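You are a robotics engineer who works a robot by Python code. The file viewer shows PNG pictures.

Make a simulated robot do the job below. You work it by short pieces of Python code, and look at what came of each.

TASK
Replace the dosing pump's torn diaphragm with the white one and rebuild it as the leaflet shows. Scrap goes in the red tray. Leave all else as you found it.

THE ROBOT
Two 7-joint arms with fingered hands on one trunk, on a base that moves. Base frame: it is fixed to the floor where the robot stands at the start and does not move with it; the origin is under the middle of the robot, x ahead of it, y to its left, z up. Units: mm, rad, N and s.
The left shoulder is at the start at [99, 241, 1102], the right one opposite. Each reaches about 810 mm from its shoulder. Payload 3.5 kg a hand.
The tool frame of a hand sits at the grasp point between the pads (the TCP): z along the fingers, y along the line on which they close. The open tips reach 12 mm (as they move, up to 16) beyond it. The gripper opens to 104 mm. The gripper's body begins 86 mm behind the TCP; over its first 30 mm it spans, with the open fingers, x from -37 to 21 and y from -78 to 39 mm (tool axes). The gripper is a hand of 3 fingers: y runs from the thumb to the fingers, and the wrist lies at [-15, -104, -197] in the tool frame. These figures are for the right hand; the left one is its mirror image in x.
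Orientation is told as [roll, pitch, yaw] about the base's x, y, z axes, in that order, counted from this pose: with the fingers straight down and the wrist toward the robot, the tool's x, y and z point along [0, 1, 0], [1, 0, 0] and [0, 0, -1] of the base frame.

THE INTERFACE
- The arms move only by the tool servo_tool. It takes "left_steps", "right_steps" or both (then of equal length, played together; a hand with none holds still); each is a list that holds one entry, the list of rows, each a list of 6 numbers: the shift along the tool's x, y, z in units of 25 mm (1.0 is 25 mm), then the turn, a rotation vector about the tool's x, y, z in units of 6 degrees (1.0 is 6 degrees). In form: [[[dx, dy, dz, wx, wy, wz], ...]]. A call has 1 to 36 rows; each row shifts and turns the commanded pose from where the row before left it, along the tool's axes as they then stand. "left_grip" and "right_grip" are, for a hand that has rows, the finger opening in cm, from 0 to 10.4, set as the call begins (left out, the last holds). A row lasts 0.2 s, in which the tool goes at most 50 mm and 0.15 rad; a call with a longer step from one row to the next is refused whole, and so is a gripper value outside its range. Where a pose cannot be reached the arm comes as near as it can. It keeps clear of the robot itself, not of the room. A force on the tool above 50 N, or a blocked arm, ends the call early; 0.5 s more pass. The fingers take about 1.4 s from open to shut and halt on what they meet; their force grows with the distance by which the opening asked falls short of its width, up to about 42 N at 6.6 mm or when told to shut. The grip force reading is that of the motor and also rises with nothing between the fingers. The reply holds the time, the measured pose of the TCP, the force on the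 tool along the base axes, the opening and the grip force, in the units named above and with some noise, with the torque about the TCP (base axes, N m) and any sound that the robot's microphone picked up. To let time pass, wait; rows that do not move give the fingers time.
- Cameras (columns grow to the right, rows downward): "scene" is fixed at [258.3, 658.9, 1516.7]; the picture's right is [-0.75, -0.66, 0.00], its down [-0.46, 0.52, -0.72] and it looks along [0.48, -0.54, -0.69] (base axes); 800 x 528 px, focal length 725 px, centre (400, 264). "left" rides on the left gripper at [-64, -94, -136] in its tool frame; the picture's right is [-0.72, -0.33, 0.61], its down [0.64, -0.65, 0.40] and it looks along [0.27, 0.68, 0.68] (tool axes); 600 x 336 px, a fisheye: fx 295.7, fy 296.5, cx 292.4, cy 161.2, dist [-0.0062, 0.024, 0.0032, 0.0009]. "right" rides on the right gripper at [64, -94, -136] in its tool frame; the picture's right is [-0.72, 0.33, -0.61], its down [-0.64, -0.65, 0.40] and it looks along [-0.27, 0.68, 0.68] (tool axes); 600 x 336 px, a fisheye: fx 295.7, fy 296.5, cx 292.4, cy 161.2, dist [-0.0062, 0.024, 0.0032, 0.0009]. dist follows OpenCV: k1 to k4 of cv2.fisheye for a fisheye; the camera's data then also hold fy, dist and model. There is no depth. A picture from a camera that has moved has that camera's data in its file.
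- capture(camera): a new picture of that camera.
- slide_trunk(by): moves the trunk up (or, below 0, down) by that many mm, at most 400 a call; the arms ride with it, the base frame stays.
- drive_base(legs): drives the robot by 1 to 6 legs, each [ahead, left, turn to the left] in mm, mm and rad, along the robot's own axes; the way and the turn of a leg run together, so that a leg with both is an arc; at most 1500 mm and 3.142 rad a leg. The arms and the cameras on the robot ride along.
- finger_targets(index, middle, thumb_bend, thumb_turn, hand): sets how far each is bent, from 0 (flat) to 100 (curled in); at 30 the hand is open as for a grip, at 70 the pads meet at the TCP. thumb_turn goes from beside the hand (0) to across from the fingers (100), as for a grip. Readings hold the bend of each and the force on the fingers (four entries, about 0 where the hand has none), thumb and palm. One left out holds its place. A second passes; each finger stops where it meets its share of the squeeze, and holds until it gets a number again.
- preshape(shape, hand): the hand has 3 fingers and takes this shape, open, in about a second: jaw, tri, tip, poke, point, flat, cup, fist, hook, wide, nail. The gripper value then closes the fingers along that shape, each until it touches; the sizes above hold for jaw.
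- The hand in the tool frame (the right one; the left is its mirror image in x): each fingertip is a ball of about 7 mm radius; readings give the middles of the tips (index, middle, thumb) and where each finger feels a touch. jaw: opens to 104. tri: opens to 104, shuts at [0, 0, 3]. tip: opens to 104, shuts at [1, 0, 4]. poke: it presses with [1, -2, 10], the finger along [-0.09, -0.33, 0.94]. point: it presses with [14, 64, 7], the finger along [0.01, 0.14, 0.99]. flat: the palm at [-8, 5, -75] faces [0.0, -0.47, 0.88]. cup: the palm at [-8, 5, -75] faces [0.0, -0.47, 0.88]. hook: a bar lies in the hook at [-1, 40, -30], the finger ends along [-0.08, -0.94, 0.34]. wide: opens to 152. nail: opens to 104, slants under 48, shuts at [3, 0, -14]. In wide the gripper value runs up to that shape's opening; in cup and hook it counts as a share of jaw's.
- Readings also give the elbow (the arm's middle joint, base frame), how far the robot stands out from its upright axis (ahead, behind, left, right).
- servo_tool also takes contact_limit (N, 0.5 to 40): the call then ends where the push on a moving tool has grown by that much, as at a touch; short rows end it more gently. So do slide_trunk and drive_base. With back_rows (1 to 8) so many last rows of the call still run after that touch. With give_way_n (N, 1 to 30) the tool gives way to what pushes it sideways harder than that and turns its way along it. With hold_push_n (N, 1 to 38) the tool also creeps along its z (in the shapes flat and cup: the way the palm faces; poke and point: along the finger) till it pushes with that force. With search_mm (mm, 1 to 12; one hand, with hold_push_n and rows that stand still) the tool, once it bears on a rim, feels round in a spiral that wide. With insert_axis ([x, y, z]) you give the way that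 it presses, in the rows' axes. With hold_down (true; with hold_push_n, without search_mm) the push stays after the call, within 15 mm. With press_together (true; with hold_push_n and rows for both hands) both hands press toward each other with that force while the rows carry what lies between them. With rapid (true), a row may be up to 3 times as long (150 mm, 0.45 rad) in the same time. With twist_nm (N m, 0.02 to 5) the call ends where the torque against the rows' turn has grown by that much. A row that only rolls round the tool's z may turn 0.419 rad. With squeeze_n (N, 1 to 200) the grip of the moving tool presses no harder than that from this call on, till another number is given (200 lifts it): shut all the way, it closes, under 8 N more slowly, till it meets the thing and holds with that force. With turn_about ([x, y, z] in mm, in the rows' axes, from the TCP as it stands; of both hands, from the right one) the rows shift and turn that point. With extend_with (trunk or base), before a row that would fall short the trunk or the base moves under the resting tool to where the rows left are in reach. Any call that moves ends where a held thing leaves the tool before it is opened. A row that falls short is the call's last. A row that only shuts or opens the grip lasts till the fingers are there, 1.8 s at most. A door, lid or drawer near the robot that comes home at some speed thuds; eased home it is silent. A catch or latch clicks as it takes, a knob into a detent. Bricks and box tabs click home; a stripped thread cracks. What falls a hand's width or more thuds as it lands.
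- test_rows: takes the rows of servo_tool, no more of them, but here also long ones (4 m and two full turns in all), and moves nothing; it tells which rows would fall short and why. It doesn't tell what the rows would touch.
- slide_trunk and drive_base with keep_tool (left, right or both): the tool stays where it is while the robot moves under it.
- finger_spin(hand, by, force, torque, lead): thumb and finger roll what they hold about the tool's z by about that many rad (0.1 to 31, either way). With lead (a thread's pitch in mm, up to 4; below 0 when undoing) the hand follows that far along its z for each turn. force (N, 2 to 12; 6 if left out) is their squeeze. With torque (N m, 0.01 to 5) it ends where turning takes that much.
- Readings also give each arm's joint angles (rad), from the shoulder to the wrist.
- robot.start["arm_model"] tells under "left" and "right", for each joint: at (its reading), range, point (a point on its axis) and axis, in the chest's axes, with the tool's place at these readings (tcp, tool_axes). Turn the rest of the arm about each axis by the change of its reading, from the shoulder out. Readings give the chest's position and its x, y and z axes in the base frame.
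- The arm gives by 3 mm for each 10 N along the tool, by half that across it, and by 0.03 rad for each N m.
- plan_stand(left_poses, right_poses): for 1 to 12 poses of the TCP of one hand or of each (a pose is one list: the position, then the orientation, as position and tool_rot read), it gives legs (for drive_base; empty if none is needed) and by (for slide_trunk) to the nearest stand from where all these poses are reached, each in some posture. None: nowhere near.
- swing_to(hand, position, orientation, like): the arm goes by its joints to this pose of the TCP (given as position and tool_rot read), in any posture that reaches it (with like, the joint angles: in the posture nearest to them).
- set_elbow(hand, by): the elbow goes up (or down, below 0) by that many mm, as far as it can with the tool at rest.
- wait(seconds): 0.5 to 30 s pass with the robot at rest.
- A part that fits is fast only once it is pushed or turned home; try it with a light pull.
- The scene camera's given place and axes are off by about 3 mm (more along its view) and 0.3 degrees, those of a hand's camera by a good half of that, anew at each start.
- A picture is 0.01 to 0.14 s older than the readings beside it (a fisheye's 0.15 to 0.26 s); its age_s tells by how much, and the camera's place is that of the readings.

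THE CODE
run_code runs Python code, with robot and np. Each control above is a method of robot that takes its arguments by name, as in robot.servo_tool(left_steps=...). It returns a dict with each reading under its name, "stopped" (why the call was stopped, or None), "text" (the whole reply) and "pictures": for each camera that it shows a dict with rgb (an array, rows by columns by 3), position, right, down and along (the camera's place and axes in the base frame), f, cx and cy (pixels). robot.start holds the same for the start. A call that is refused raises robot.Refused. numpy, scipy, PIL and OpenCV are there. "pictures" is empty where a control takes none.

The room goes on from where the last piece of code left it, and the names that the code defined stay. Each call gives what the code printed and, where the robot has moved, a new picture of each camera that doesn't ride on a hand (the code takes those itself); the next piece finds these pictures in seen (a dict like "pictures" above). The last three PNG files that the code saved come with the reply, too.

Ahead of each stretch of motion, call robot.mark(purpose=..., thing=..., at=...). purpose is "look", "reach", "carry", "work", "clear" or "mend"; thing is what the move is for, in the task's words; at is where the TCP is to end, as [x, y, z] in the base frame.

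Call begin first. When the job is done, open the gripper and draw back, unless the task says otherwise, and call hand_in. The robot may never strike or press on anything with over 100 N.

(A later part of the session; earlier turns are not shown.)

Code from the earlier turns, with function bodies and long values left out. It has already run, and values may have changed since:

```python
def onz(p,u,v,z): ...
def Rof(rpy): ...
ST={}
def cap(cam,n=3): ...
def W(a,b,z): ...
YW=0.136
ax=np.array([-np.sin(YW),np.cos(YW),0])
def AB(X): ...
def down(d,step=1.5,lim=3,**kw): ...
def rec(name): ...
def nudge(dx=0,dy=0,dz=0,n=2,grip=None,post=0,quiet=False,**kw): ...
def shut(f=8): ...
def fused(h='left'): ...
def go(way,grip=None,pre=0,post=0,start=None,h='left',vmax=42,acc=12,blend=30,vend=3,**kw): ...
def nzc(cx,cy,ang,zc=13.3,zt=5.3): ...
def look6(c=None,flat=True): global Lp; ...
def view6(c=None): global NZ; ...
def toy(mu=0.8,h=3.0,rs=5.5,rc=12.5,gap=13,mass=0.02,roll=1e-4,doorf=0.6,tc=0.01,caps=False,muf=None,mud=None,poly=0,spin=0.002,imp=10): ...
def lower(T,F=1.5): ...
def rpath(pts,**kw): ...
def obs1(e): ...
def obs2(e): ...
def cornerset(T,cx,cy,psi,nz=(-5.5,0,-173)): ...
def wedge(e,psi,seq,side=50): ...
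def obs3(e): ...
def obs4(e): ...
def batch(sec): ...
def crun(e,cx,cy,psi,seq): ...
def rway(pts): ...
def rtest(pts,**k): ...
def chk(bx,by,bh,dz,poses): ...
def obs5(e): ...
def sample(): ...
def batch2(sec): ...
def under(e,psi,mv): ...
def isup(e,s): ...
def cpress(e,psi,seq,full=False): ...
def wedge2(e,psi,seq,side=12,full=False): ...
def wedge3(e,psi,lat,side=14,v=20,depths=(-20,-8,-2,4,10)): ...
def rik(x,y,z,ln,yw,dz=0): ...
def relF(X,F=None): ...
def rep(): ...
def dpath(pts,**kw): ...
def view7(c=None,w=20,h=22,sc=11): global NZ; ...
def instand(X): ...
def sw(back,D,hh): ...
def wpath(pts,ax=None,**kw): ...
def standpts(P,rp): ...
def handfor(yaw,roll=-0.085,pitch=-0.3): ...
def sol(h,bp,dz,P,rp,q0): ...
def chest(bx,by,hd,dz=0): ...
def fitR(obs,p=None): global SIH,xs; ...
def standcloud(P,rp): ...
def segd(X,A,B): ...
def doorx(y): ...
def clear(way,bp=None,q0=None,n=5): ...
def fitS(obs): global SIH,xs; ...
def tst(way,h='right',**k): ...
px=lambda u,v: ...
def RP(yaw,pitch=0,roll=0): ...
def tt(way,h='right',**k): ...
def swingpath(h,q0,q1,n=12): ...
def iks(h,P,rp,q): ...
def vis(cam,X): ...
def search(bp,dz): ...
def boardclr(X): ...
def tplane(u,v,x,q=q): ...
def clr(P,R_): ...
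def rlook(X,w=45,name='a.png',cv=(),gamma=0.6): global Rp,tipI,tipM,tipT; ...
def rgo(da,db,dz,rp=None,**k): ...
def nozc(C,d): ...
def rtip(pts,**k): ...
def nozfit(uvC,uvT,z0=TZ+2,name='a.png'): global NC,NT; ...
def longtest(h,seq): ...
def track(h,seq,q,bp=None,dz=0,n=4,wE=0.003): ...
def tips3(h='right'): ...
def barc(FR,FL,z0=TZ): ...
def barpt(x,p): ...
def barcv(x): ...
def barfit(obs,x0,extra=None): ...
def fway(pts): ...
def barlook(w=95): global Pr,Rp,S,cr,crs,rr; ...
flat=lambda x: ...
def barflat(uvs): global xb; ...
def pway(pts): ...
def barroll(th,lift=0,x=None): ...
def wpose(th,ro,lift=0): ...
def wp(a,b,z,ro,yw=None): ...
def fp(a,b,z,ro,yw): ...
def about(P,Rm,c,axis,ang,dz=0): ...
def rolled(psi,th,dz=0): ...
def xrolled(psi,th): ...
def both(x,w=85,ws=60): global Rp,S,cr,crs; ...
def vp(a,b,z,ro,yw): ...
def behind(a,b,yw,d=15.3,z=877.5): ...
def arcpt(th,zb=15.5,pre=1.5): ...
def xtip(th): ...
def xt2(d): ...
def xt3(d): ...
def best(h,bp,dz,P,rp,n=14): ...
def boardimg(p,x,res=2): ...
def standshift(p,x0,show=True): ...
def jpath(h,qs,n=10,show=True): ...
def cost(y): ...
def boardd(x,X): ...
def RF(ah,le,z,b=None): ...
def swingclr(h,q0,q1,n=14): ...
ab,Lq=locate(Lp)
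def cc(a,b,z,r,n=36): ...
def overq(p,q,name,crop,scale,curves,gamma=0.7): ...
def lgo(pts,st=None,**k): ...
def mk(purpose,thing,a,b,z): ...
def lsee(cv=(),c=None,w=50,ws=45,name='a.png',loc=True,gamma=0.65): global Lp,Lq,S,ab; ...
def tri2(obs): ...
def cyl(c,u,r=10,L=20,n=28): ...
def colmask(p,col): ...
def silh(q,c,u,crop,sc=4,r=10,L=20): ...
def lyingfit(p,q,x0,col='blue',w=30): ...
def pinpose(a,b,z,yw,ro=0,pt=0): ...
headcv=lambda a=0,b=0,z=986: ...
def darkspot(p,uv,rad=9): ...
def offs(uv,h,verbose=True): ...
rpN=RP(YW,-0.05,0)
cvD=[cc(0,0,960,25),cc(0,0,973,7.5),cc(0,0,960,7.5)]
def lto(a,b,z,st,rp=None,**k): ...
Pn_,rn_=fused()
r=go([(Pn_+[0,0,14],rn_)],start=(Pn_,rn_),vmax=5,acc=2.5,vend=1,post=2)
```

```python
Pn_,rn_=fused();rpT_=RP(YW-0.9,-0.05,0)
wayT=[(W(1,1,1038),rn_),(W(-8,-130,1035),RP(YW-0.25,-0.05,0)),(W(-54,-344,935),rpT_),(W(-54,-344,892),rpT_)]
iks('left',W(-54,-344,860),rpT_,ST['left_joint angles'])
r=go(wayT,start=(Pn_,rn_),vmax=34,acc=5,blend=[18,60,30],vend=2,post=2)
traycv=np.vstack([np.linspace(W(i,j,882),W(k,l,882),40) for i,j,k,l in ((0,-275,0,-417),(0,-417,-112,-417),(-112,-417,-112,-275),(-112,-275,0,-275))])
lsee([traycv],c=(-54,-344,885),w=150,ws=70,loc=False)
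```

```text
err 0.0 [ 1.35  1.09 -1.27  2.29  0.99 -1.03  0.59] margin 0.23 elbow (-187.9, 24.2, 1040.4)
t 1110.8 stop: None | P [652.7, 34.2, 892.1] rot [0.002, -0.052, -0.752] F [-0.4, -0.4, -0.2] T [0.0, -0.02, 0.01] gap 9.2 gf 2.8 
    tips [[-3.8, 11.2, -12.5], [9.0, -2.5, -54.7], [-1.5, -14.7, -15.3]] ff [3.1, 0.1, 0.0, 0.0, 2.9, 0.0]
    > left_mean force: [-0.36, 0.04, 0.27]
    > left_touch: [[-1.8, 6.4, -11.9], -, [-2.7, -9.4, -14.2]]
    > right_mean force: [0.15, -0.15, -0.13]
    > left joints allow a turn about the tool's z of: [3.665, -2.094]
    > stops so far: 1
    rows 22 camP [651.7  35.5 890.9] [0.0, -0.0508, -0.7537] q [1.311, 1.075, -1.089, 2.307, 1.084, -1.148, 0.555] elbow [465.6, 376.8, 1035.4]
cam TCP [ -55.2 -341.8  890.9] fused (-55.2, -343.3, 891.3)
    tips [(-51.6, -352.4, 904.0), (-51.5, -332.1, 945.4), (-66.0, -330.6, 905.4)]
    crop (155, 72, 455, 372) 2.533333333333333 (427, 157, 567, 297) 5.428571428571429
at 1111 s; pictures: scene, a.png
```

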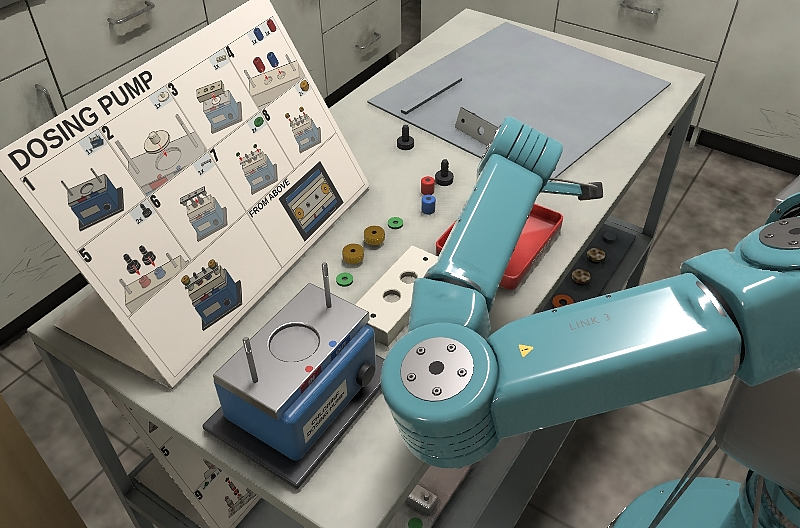

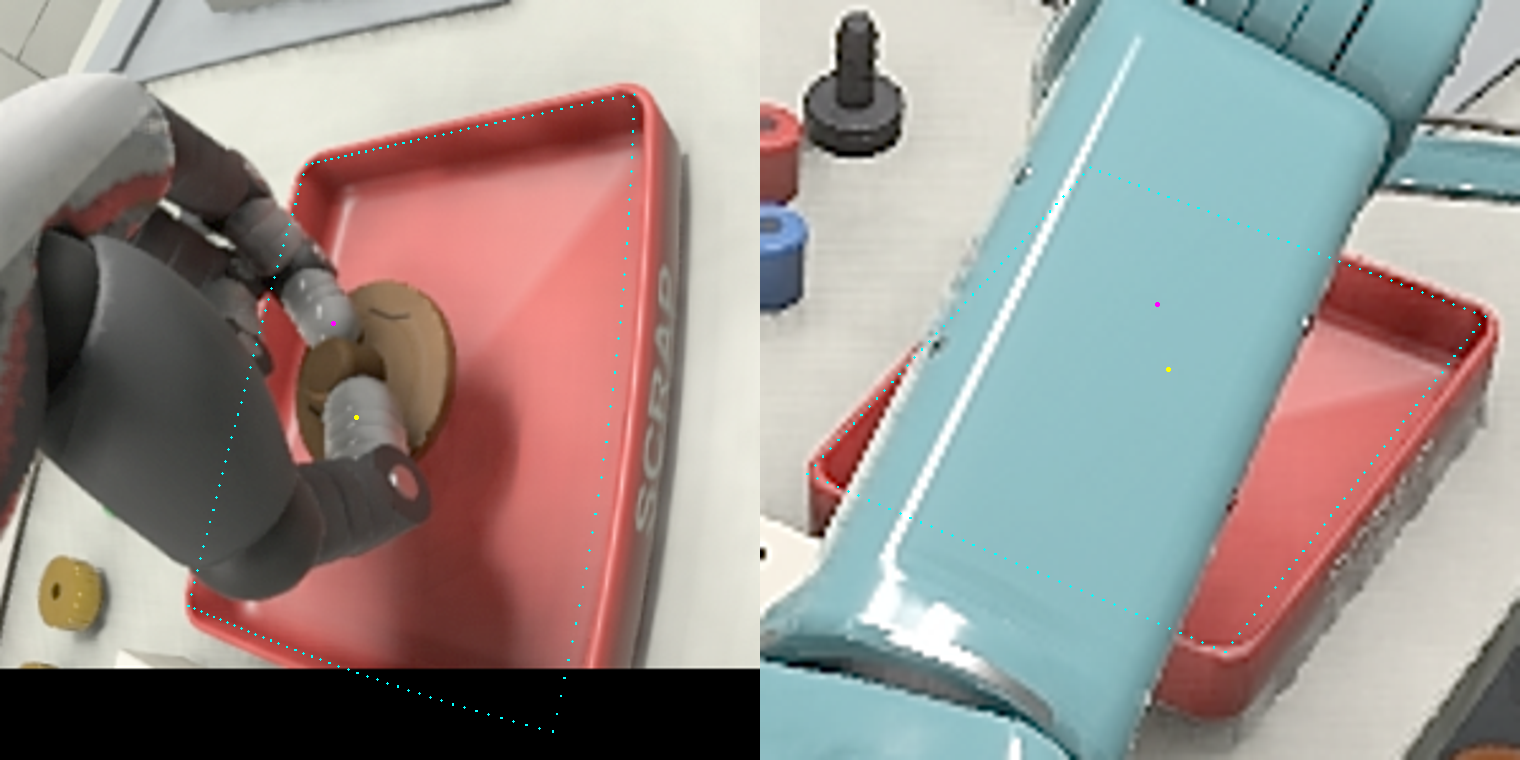

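```python
r=lto(-54,-344,866,AB(fused()[0]))
if not r['stopped']:
    r=down(8,step=1.3,lim=1.2)
    r=nudge(n=1,post=1)
    lsee([traycv],c=(-54,-344,870),w=90,ws=70,loc=False)
```

```text
t 1112.2 stop: None | P [653.4, 35.2, 866.8] rot [0.002, -0.052, -0.752] F [-0.2, -0.6, -0.1] T [0.0, 0.0, -0.03] gap 9.2 gf 4.5 
    tips [[-2.7, 10.0, -14.4], [9.0, -2.5, -54.7], [-3.2, -14.1, -15.3]] ff [4.3, 0.0, 0.1, 0.1, 4.2, 0.0]
    > left_touch: [[-2.2, 5.7, -12.0], -, [-2.0, -8.7, -14.4]]
    > left joints allow a turn about the tool's z of: [3.665, -2.094]
    > stops so far: 1
    rows 5 camP [653.5  33.7 864. ] [0.0007, -0.0501, -0.7541] q [1.25, 1.072, -1.117, 2.293, 1.007, -1.1, 0.555] elbow [464.0, 377.3, 1026.6]
t 1113.6 stop: stopped in row 4 (left hand): the force on the tool changed by as much as was asked; the commanded pose now lies on the row's line, as far along as the tool got | P [653.5, 34.6, 864.9] rot [0.002, -0.052, -0.752] F [-0.9, 0.5, -0.2] T [0.02, 0.02, 0.04] gap 9.1 gf 5.3 
    tips [[-4.0, 11.1, -13.5], [9.2, -1.7, -57.4], [-3.2, -14.1, -15.3]] ff [4.9, 0.1, 0.0, 0.0, 5.0, 0.0]
    > left_touch: [[-1.8, 6.0, -12.2], -, [-2.3, -8.9, -12.3]]
    > left joints allow a turn about the tool's z of: [3.665, -2.094]
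    > stops so far: 1
    > stopped in row 4 (left hand): the force on the tool changed by as much as was asked; the commanded pose now lies on the row's line, as far along as the tool got
    camP [653.4  34.5 862.6] [0.0021, -0.0507, -0.7536]
t 1114.0 stop: None | P [653.6, 34.6, 865.0] rot [0.002, -0.052, -0.752] F [-0.6, -0.7, 0.9] T [0.04, -0.01, -0.01] gap 9.1 gf 5.6 
    tips [[-4.0, 11.1, -13.5], [9.2, -1.7, -57.4], [-3.2, -14.1, -15.3]] ff [4.9, 0.0, 0.0, 0.0, 5.0, 0.0]
    > left_mean force: [-0.55, 0.35, -0.12]
    > left_touch: [[-1.8, 5.6, -11.9], -, [-2.4, -9.0, -13.6]]
    > right_mean force: [0.4, -0.18, 0.56]
    > left joints allow a turn about the tool's z of: [3.665, -2.094]
    > stops so far: 1
cam TCP [ -53.7 -343.1  862.6] fused (-54.0, -343.7, 863.5)
    tips [(-50.4, -353.7, 876.6), (-49.5, -333.8, 919.9), (-65.5, -333.5, 877.2)]
    crop (203, 128, 383, 308) 4.222222222222222 (426, 166, 566, 306) 5.428571428571429
at 1114 s; pictures: scene, a.png
```

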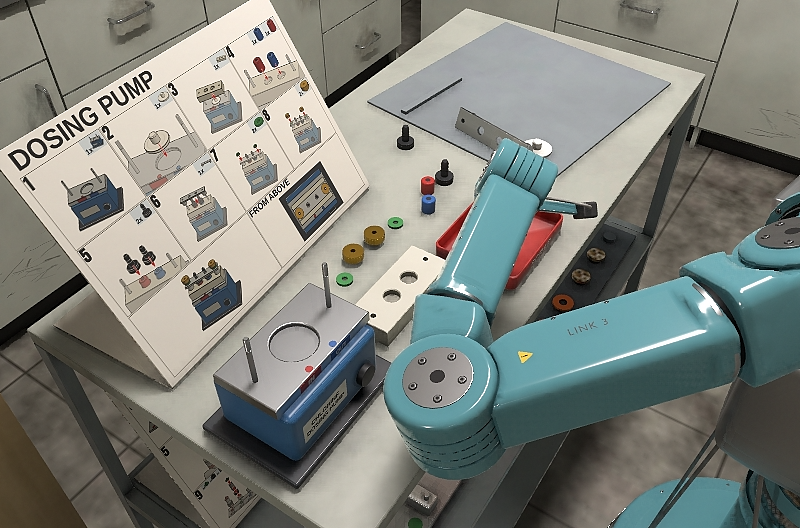

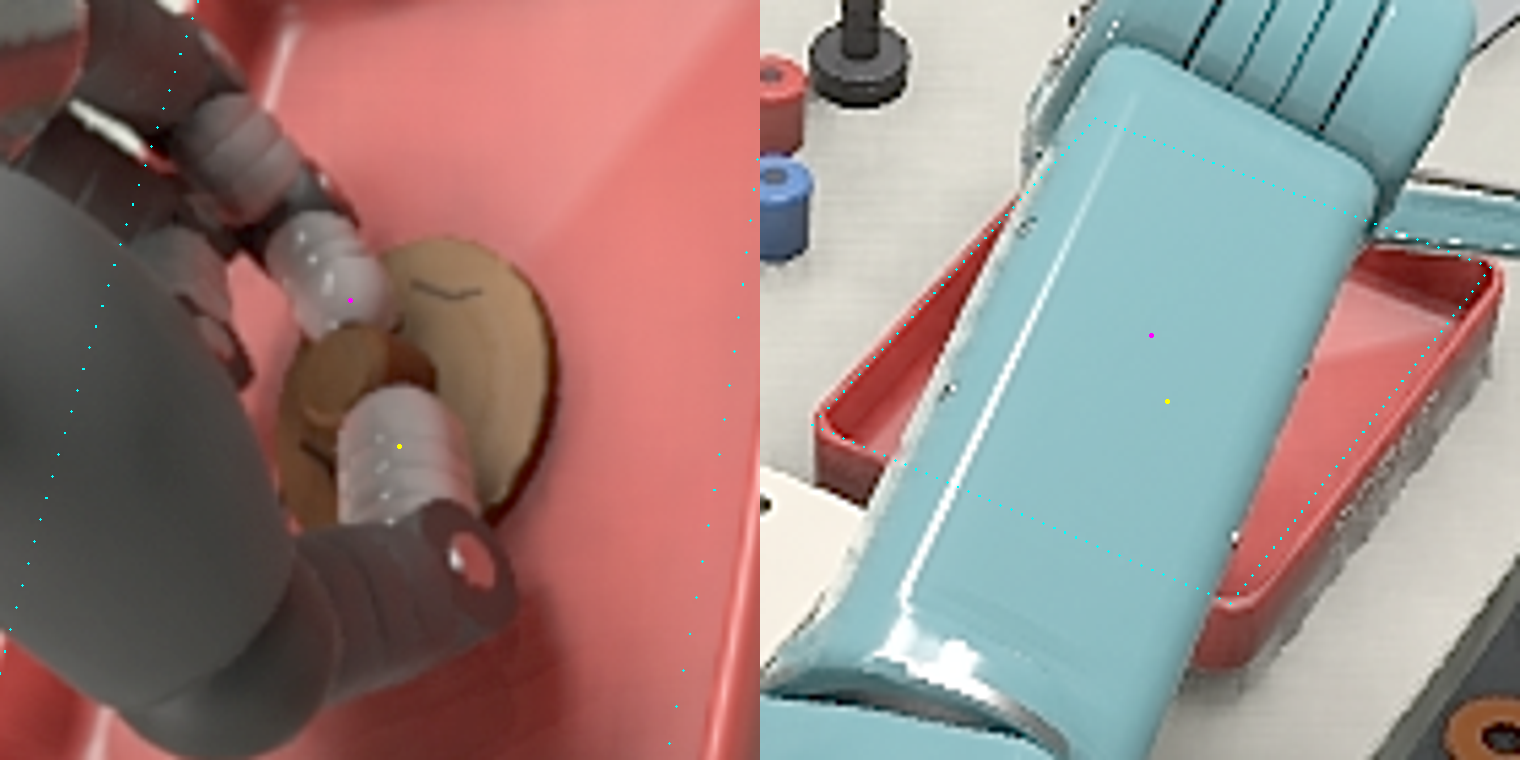

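```python
NAIL=np.array([-2.2,-1.2,-14.2])
def nailpose(a,b,z,yw,pt=-0.05): rp=RP(YW+yw,pt,0);return (W(a,b,z)-Rof(rp)@NAIL,rp)
mk('reach','white diaphragm',-6,-561,861)
r=nudge(dz=-1,n=1,post=2,grip=2.6,quiet=True)
Pn_,rn_=fused()
r=go([(Pn_+[0,0,62],rn_),nailpose(-8,-563.3,945,-0.5),nailpose(-8,-563.3,900,-0.5)],start=(Pn_,rn_),vmax=34,acc=7,blend=[30,22],vend=2,post=2)
cvW=[cc(-8,-563.3,867,24.3),cc(-8,-563.3,879,7.5)]
lsee(cvW,c=(-8,-563,875),w=80,ws=45,loc=False)
```

```text
t 1119.4 stop: None | P [733.3, -176.3, 887.5] rot [0.005, -0.051, -0.362] F [0.6, 0.6, 0.8] T [0.01, -0.01, -0.03] gap 26.3 gf 0.0 
    tips [[-1.0, 19.9, -12.8], [9.0, -2.2, -47.0], [-1.7, -21.3, -14.9]] ff [0.0, 0.0, 0.1, 0.0, 0.0, 0.0]
    > left_mean force: [0.71, -0.11, -0.12]
    > right_mean force: [-0.11, -0.3, 0.41]
    > left joints allow a turn about the tool's z of: [1.92, -1.571]
    > stops so far: 1
    rows 15 camP [ 733.5 -176.4  886.3] [0.0014, -0.0506, -0.3611] q [1.497, 0.211, -1.293, 1.679, 0.674, -1.489, 1.082] elbow [582.8, 148.0, 1019.1]
cam TCP [  -4.7 -563.3  886.3] fused (-5.2, -564.0, 886.7)
    tips [(11.6, -573.5, 900.1), (-4.4, -553.3, 933.1), (-24.8, -554.1, 900.1)]
    crop (234, 151, 394, 311) 4.75 (491, 98, 581, 188) 8.444444444444445
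at 1119 s; pictures: scene, a.png
```

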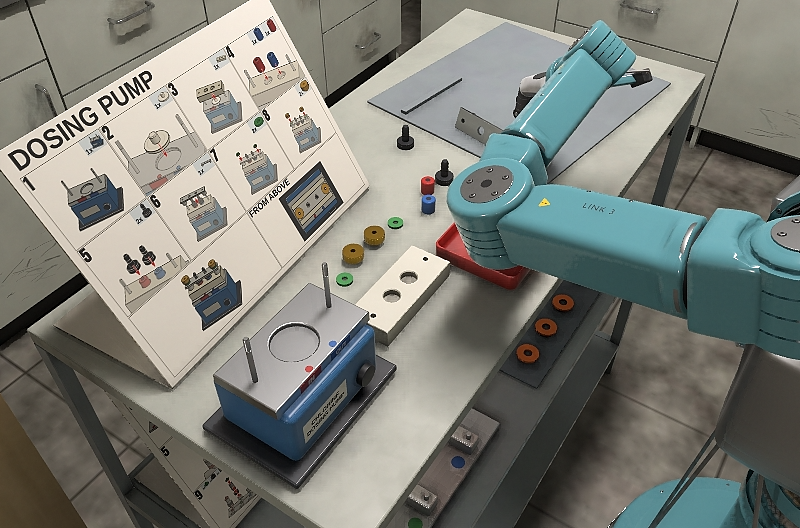

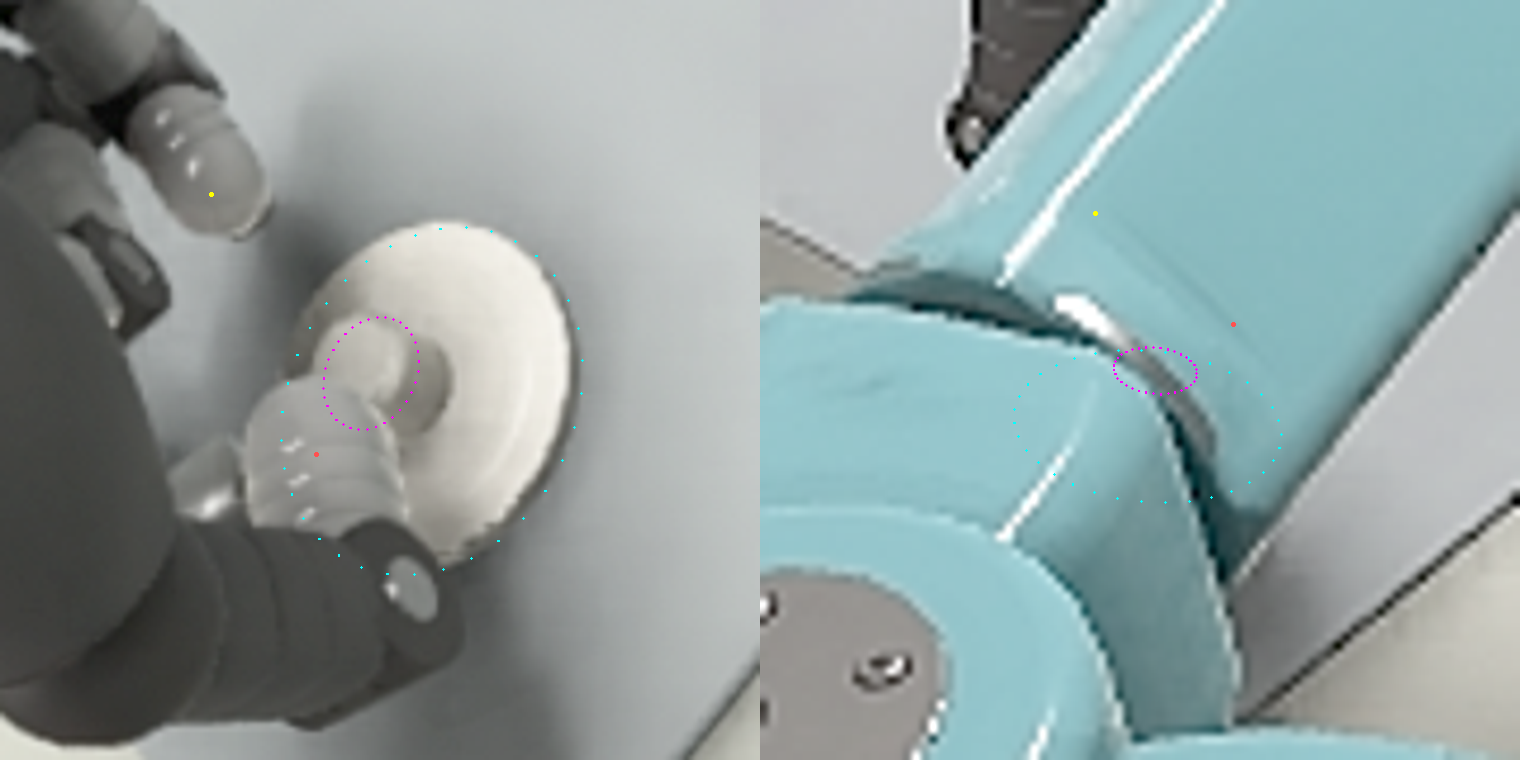

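```python
kx=AB(onz(Lq,234+361/4.75-.5,151+370/4.75-.5,879));print(kx)
Pn_,rn_=fused();tg,rp_=nailpose(kx[0],kx[1],878,-0.5)
r=go([(tg,rp_)],start=(W(*ab),rn_),vmax=9,acc=4,vend=2)
r=down(5,step=1.0,lim=1.6)
r=nudge(n=1,post=1,quiet=False)
lsee([cc(kx[0],kx[1],867,24.3),cc(kx[0],kx[1],879,7.5)],c=(kx[0],kx[1],875),w=60,ws=45,loc=False)
```

```text
(-6.4, -563.0, 879.0)
t 1120.8 stop: None | P [734.1, -174.8, 863.8] rot [-0.004, -0.047, -0.35] F [-0.3, 0.9, -0.7] T [-0.03, -0.04, -0.01] gap 26.3 gf 0.0 
    tips [[-1.0, 19.9, -12.8], [9.0, -2.2, -47.0], [-1.7, -21.3, -14.9]] ff [0.0, 0.1, 0.0, 0.0, 0.0, 0.0]
    > left joints allow a turn about the tool's z of: [2.094, -1.571]
    > stops so far: 1
    rows 5 camP [ 732.6 -175.6  863.5] [-0.004, -0.0467, -0.3532] q [1.456, 0.216, -1.311, 1.672, 0.635, -1.459, 1.098] elbow [579.8, 151.9, 1008.7]
t 1121.9 stop: stopped in row 3 (left hand): the force on the tool changed by as much as was asked; the commanded pose now lies on the row's line, as far along as the tool got | P [734.9, -173.2, 863.9] rot [-0.004, -0.048, -0.351] F [0.0, -0.9, 1.3] T [-0.01, 0.05, 0.0] gap 25.2 gf 0.0 
    tips [[-1.0, 19.9, -12.8], [9.0, -2.2, -47.0], [-1.7, -21.3, -14.9]] ff [0.0, 0.1, 0.1, 0.0, 1.3, 0.0]
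    > left_touch: [-, -, [0.5, -22.1, -6.9]]
    > left joints allow a turn about the tool's z of: [2.094, -1.571]
    > stops so far: 1
    > stopped in row 3 (left hand): the force on the tool changed by as much as was asked; the commanded pose now lies on the row's line, as far along as the tool got
    camP [ 733.6 -173.7  863.3] [-0.0049, -0.045, -0.3515]
t 1122.3 stop: None | P [734.9, -173.3, 863.9] rot [-0.004, -0.048, -0.351] F [0.2, 0.1, 0.6] T [0.0, 0.02, -0.03] gap 25.3 gf 0.2 
    tips [[-1.0, 19.9, -12.8], [9.0, -2.2, -47.0], [-1.7, -21.3, -14.9]] ff [0.0, 0.0, 0.0, 0.1, 1.4, 0.0]
    > left_mean force: [-0.45, -0.17, 1.2]
    > left_touch: [-, -, [0.2, -22.3, -6.8]]
    > right_mean force: [-0.37, -0.1, -0.19]
    > left joints allow a turn about the tool's z of: [2.094, -1.571]
    > stops so far: 1
cam TCP [  -4.2 -560.7  863.2] fused (-3.9, -561.3, 863.3)
    tips [(12.3, -570.7, 876.9), (-3.6, -550.5, 910.0), (-24.3, -551.7, 877.1)]
    crop (232, 155, 352, 275) 6.333333333333333 (490, 98, 580, 188) 8.444444444444445
at 1122 s; pictures: scene, a.png
```

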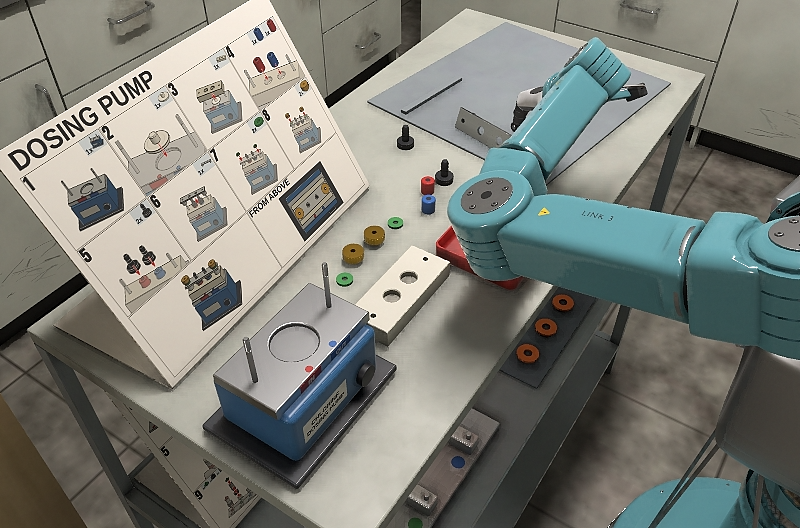

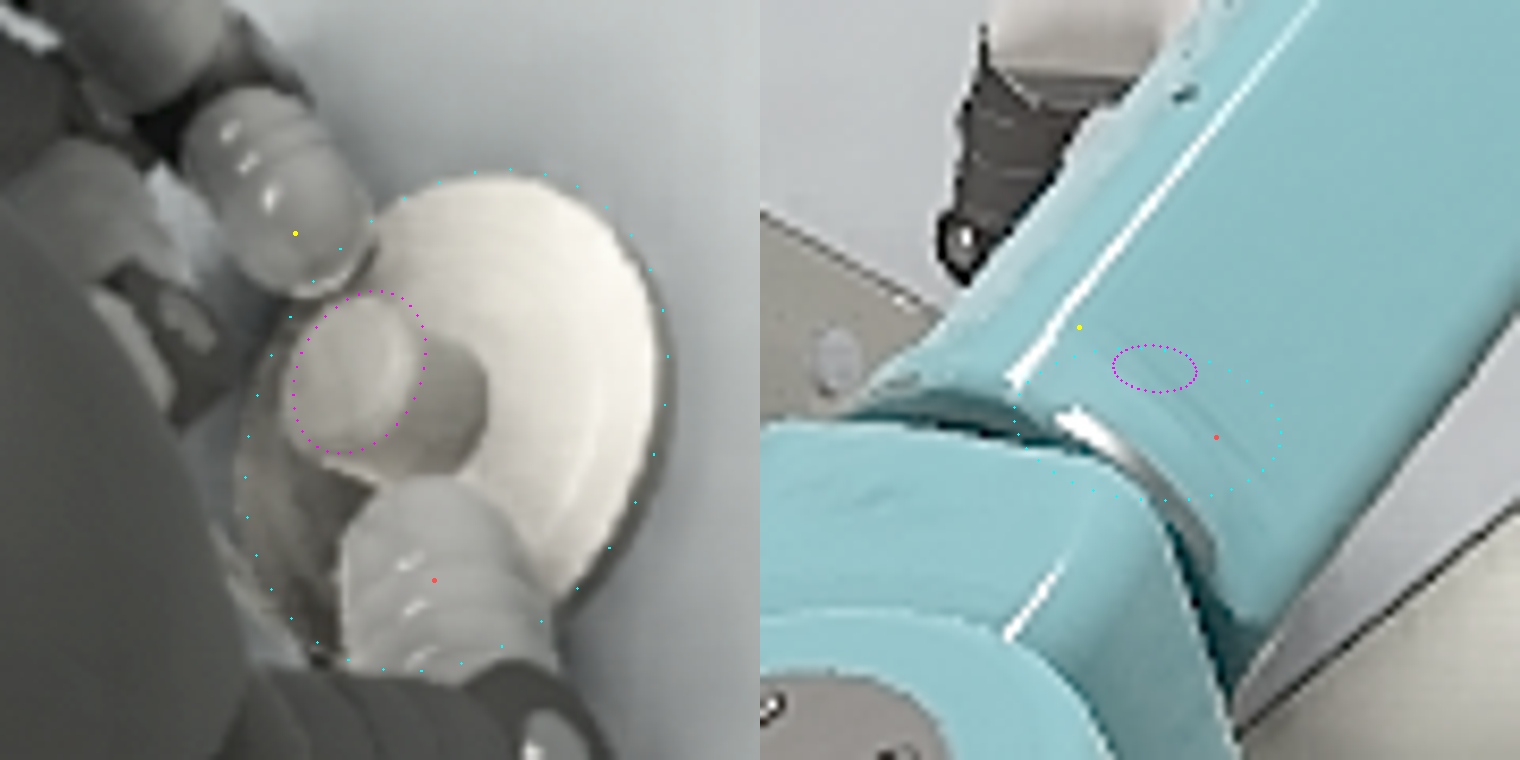

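```python
r=nudge(dx=-1.7,dy=-1.8,dz=0.7,n=2,post=0,quiet=True)
shut(8);r=nudge(n=1,post=1)
mk('carry','white diaphragm',1,2,954)
Pn_,rn_=fused()
r=go([(Pn_+[0,0,10]-4*ax,rn_)],start=(Pn_,rn_),vmax=5,acc=2.5,vend=1,post=2)
lsee([],c=(kx[0],kx[1]-4,885),w=60,ws=45,loc=False)
```

```text
t 1124.8 stop: None | P [732.1, -175.5, 864.6] rot [-0.004, -0.046, -0.353] F [0.3, -0.5, 0.0] T [0.05, -0.01, -0.02] gap 8.8 gf 7.0 
    tips [[-2.8, 11.0, -13.1], [8.2, -3.2, -52.2], [-3.0, -13.4, -14.4]] ff [7.4, 0.0, 0.0, 0.0, 7.4, 0.0]
    > left_mean force: [0.24, 0.33, 0.16]
    > left_touch: [[-1.8, 5.9, -11.3], -, [-2.5, -8.5, -11.5]]
    > right_mean force: [-0.02, -0.02, -0.02]
    > left joints allow a turn about the tool's z of: [2.094, -1.571]
    > stops so far: 1
t 1125.4 stop: None | P [732.2, -175.4, 864.6] rot [-0.004, -0.046, -0.351] F [-0.3, 0.0, -0.6] T [0.01, 0.02, 0.02] gap 8.7 gf 6.9 
    tips [[-2.8, 11.0, -13.1], [8.1, -3.6, -57.2], [-3.0, -13.4, -14.4]] ff [7.4, 0.0, 0.1, 0.1, 7.3, 0.0]
    > left_mean force: [-0.09, -0.15, 0.02]
    > left_touch: [[-2.3, 6.5, -10.7], -, [-2.7, -9.0, -11.4]]
    > right_mean force: [0.03, 0.05, 0.2]
    > left joints allow a turn about the tool's z of: [2.094, -1.571]
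    > stops so far: 1
t 1126.7 stop: None | P [732.3, -178.3, 874.9] rot [-0.003, -0.045, -0.35] F [0.0, -0.4, -0.5] T [0.02, 0.01, -0.02] gap 8.7 gf 6.7 
    tips [[-2.8, 11.0, -13.1], [7.5, -1.8, -57.8], [-3.0, -13.4, -14.4]] ff [7.1, 0.1, 0.0, 0.0, 7.1, 0.0]
    > left_mean force: [0.35, 0.0, -0.15]
    > left_touch: [[-1.1, 5.6, -11.1], -, [-2.2, -9.4, -11.5]]
    > right_mean force: [-0.2, 0.1, 0.09]
    > left joints allow a turn about the tool's z of: [1.92, -1.571]
    > stops so far: 1
    rows 4 camP [ 732.2 -179.2  874.4] [-0.0049, -0.0462, -0.3511] q [1.47, 0.202, -1.299, 1.67, 0.648, -1.48, 1.094] elbow [580.8, 147.0, 1014.3]
cam TCP [  -6.5 -565.9  874.4] fused (-6.7, -566.1, 874.4)
    tips [(1.3, -573.2, 888.0), (-6.7, -556.9, 932.0), (-20.3, -561.8, 888.2)]
    crop (230, 156, 350, 276) 6.333333333333333 (492, 91, 582, 181) 8.444444444444445
at 1127 s; pictures: scene, a.png
```

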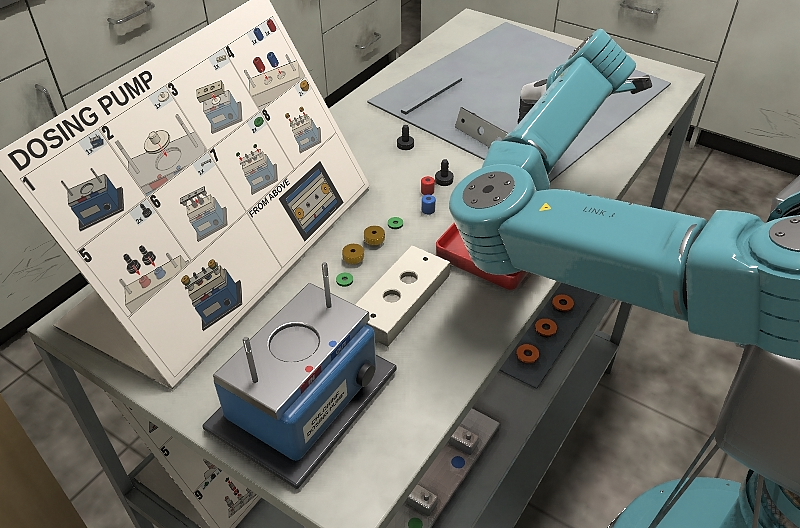

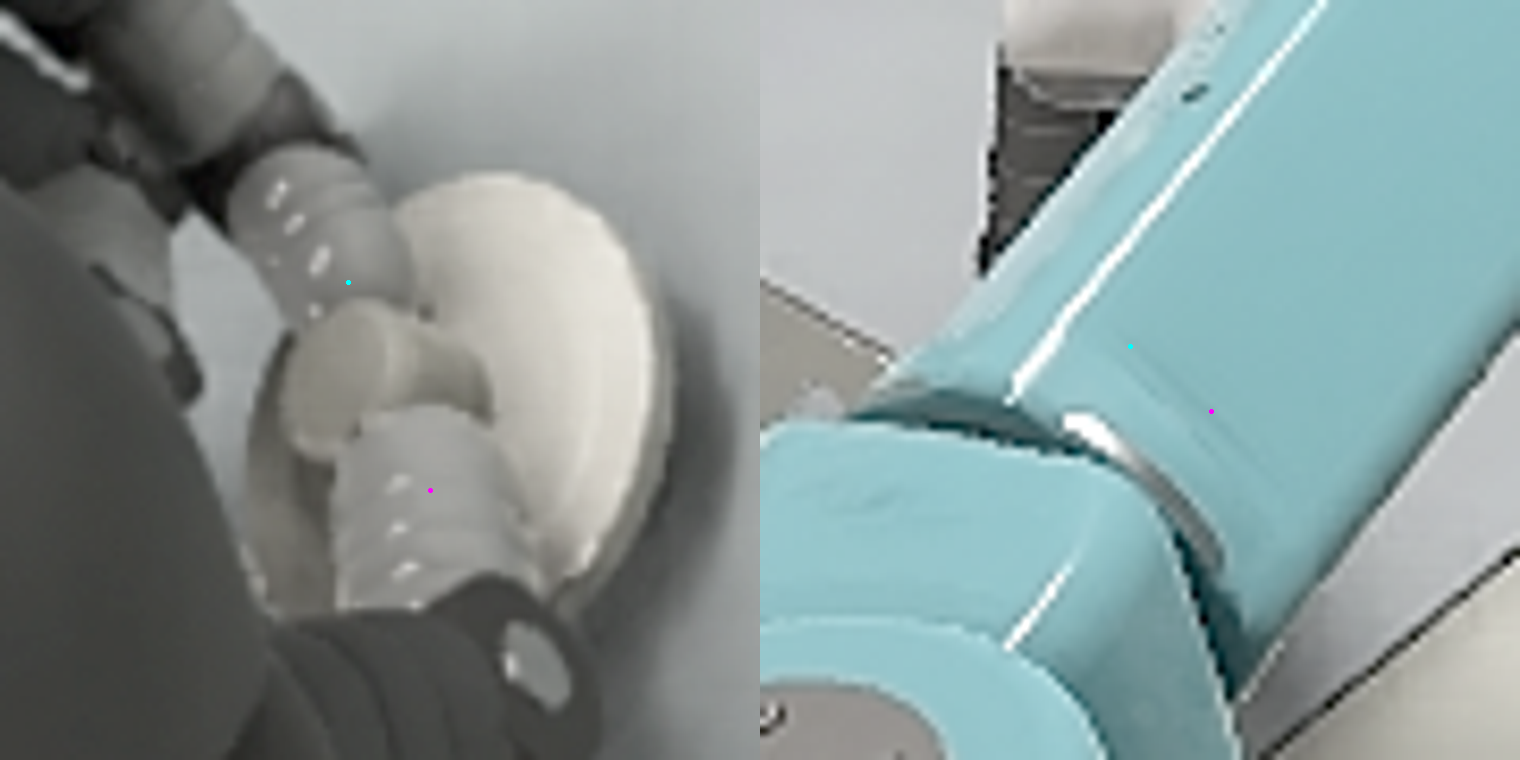

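```python
Pn_,rn_=fused();rpN=RP(YW,-0.047,0)
r=go([(Pn_+[0,0,55],rn_),(W(-8,-400,965),RP(YW-0.4,-0.047,0)),(W(-2,-125,1036),RP(YW-0.05,-0.047,0)),(W(1.3,2,1036),rpN),(W(1.3,2,968),rpN)],start=(Pn_,rn_),vmax=36,acc=5,blend=[28,60,60,22],vend=1.5,post=2)
zt=968+5.5
lsee([cc(0,0,959.8,25.2),cc(0,0,zt,24.3),cc(0,0,zt+12,7.5)],c=(0,0,972),w=65,ws=45)
```

```text
t 1132.8 stop: None | P [660.6, 384.1, 968.5] rot [-0.001, -0.05, 0.141] F [0.5, 0.2, -0.4] T [-0.01, 0.02, 0.0] gap 8.7 gf 3.9 
    tips [[-2.8, 11.0, -13.1], [7.7, -3.5, -56.6], [-3.0, -13.4, -14.4]] ff [4.4, 0.0, 0.0, 0.0, 4.5, 0.0]
    > left_mean force: [0.07, 0.12, 0.09]
    > left_touch: [[-2.1, 6.4, -12.8], -, [-2.2, -8.5, -13.9]]
    > right_mean force: [-0.09, -0.09, -0.03]
    > left joints allow a turn about the tool's z of: [2.094, -1.222]
    > stops so far: 1
    rows 28 camP [658.4 381.8 967.2] [-0.0006, -0.0511, 0.1418] q [1.325, 1.868, -1.0, 2.033, 1.405, -0.997, 0.543] elbow [272.0, 439.3, 1142.4]
    red (array([305.31, 293.4 ]), 111)    blue (array([357.98, 258.13]), 135)
    shift [1.24 0.51 0.68] res [-0.11 -0.18  0.09  0.14] TCP a,b,z [  2.43   0.27 967.93] yaw -0.0023
    tips [(12.7, -2.5, 981.6), (-3.9, 8.0, 1024.3), (-11.7, -2.7, 981.6)]
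    crop (233, 159, 363, 289) 5.846153846153846 (247, 288, 337, 378) 8.444444444444445
at 1133 s; pictures: scene, a.png
```

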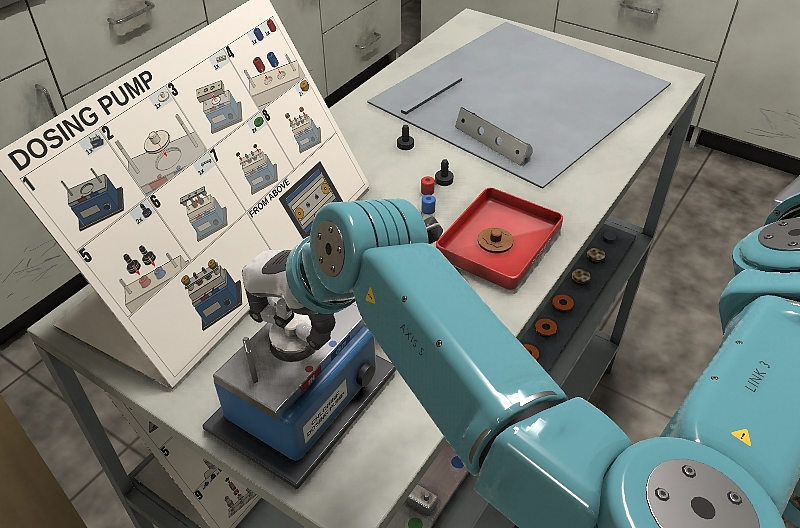

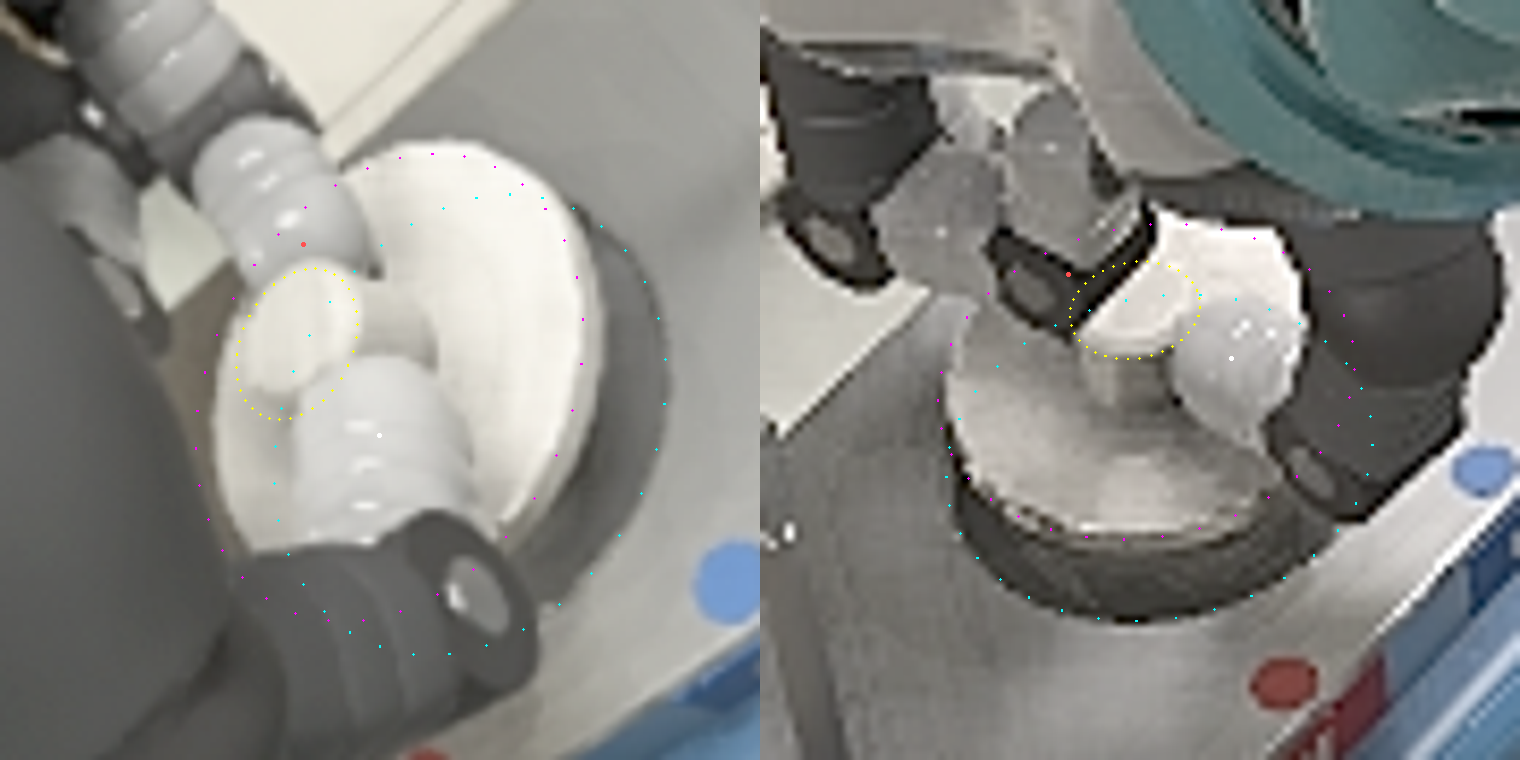

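```python
r=lto(1.9,1.8,960,ab,vmax=5,acc=3)
r=down(7,step=1.0,lim=1.6)
r=nudge(n=1,post=1)
lsee([cc(0,0,959.8,25.2),cc(0,0,960,24.3),cc(0,0,972,7.5)],c=(0,0,965),w=65,ws=45)
```

```text
t 1133.9 stop: None | P [658.9, 386.0, 959.4] rot [-0.001, -0.05, 0.141] F [-0.6, 0.3, 0.5] T [0.02, 0.01, 0.0] gap 8.8 gf 4.9 
    tips [[-2.8, 11.0, -13.1], [7.9, -3.3, -57.1], [-3.0, -13.4, -14.4]] ff [5.7, 0.0, 0.0, 0.0, 5.8, 0.0]
    > left_touch: [[-2.0, 5.6, -11.9], -, [-1.2, -9.2, -12.6]]
    > left joints allow a turn about the tool's z of: [2.094, -1.222]
    > stops so far: 1
    rows 3 camP [658.  384.1 960.6] [-0.0006, -0.0494, 0.1401] q [1.316, 1.876, -1.025, 2.037, 1.395, -0.965, 0.545] elbow [271.3, 439.1, 1142.1]
t 1136.0 stop: stopped in row 7 (left hand): the force on the tool changed by as much as was asked; the commanded pose now lies on the row's line, as far along as the tool got | P [658.9, 384.9, 953.2] rot [0.001, -0.05, 0.141] F [0.1, -1.5, 1.3] T [-0.02, 0.03, 0.04] gap 8.9 gf 6.4 
    tips [[-2.8, 11.0, -13.1], [7.8, -3.5, -59.1], [-3.0, -13.4, -14.4]] ff [6.9, 0.0, 0.0, 0.0, 6.9, 0.0]
    > left_touch: [[-2.5, 6.3, -11.3], -, [-2.0, -9.6, -13.2]]
    > left joints allow a turn about the tool's z of: [2.094, -1.222]
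    > stops so far: 1
    > stopped in row 7 (left hand): the force on the tool changed by as much as was asked; the commanded pose now lies on the row's line, as far along as the tool got
    camP [658.4 384.8 954.2] [0.0008, -0.0494, 0.1408]
t 1136.5 stop: None | P [658.8, 385.0, 953.2] rot [-0.001, -0.05, 0.141] F [0.4, 0.4, 0.5] T [-0.02, -0.01, 0.01] gap 8.9 gf 3.9 
    tips [[-2.8, 11.0, -13.1], [8.5, -2.7, -56.8], [-3.0, -13.4, -14.4]] ff [5.0, 0.0, 0.0, 0.0, 5.2, 0.1]
    > left_mean force: [0.26, -0.34, 0.37]
    > left_touch: [[-2.4, 5.6, -12.4], -, [-2.3, -8.3, -13.2]]
    > right_mean force: [-0.58, -0.16, 0.03]
    > left joints allow a turn about the tool's z of: [2.094, -1.222]
    > stops so far: 1
    red None    blue (array([349.08, 249.86]), 159)
    shift [ 0.56 -0.15  0.18] res [-0.   -0.01] TCP a,b,z [  2.04   2.72 954.35] yaw -0.0033
    tips [(12.4, -0.1, 968.0), (-3.4, 11.2, 1010.9), (-12.1, -0.2, 968.1)]
    crop (228, 152, 358, 282) 5.846153846153846 (248, 292, 338, 382) 8.444444444444445
at 1137 s; pictures: scene, a.png
```

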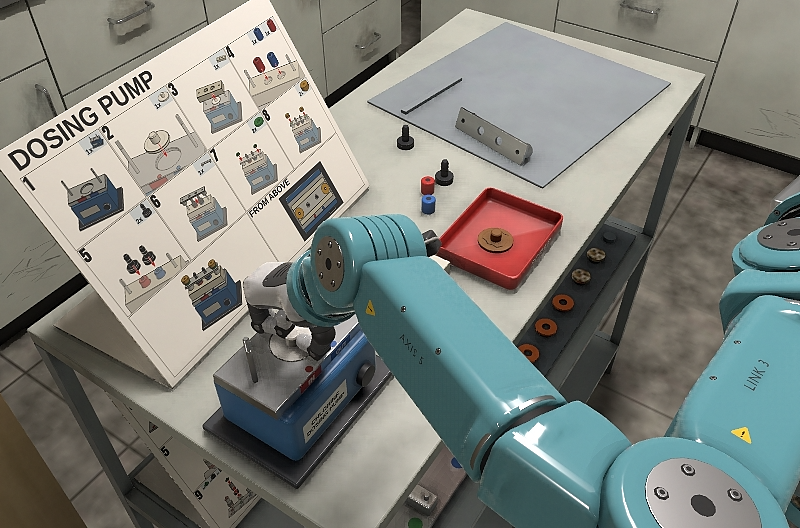

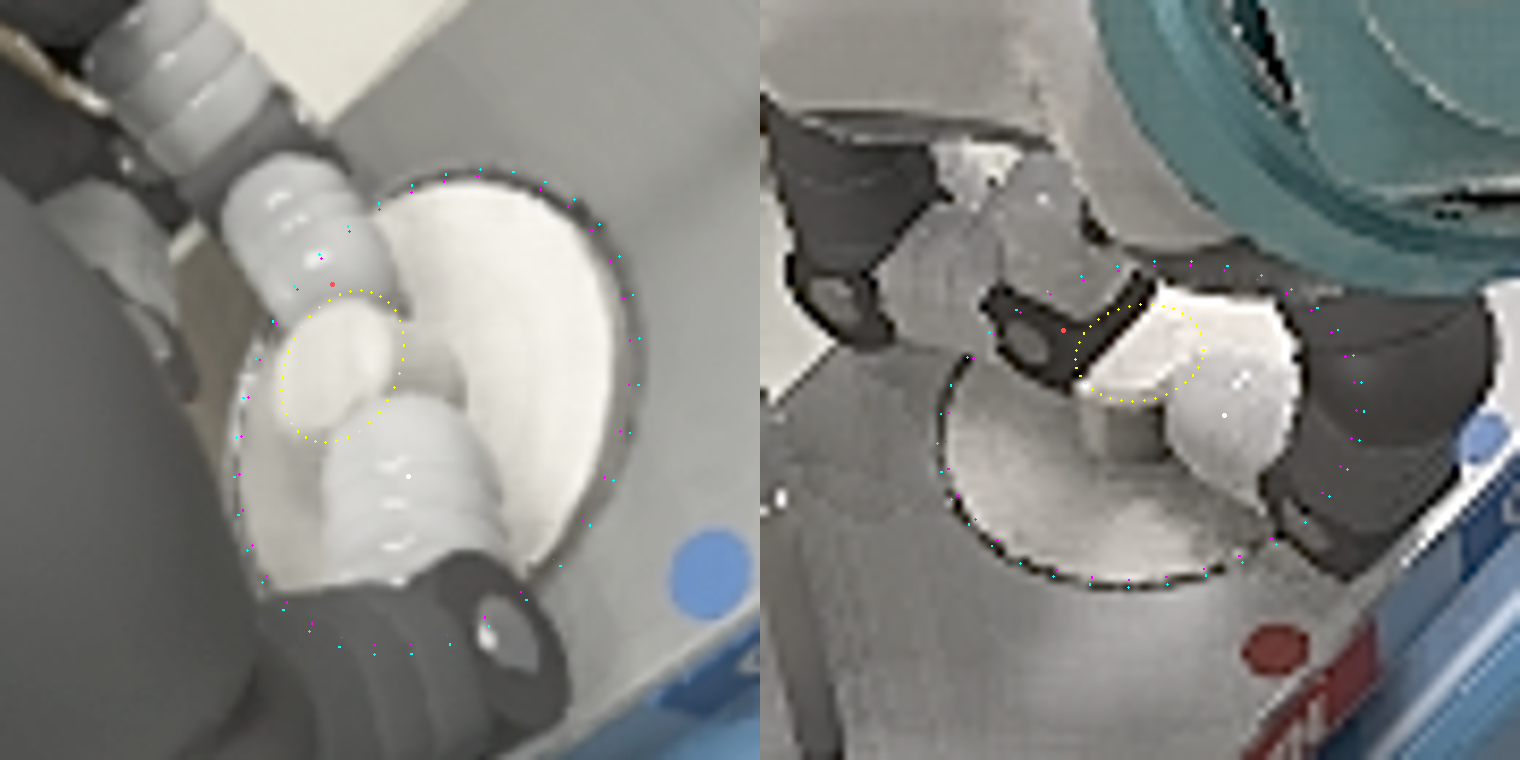

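```python
mk('clear','white diaphragm',1,0,990)
Pn_,rn_=fused()
r=go([(Pn_+[0,0,36],rn_)],start=(Pn_,rn_),grip=2.8,pre=3,vmax=14,acc=5,vend=3,post=1)
lsee([cc(0,0,959.8,25.2),cc(0,0,960,24.3),cc(0,0,972,7.5)],c=(0,0,965),w=60,ws=40)
```

```text
t 1139.6 stop: None | P [658.9, 384.0, 990.2] rot [-0.001, -0.05, 0.141] F [0.2, 0.4, 0.6] T [0.01, 0.0, -0.03] gap 27.3 gf 0.1 
    tips [[-2.4, 20.6, -13.5], [9.0, -3.5, -48.0], [-2.9, -22.2, -15.0]] ff [0.0, 0.0, 0.0, 0.1, 0.0, 0.0]
    > left joints allow a turn about the tool's z of: [1.92, -1.047]
    > stops so far: 1
    rows 5 camP [658.2 383.9 990.5] [-0.0012, -0.0502, 0.1409] q [1.333, 1.861, -0.927, 2.011, 1.452, -1.068, 0.508] elbow [272.8, 439.8, 1144.1]
    red (array([329.72, 295.88]), 74)    blue (array([377.77, 263.06]), 111)
    shift [ 0.88 -0.11  1.23] res [-0.35 -0.41  0.33  0.35] TCP a,b,z [  2.15   1.83 991.74] yaw -0.0032
    tips [(22.0, -0.6, 1006.3), (-3.7, 10.9, 1039.5), (-20.8, -1.0, 1005.6)]
    crop (268, 175, 388, 295) 6.333333333333333 (253, 297, 333, 377) 9.5
at 1140 s; pictures: scene, a.png
```

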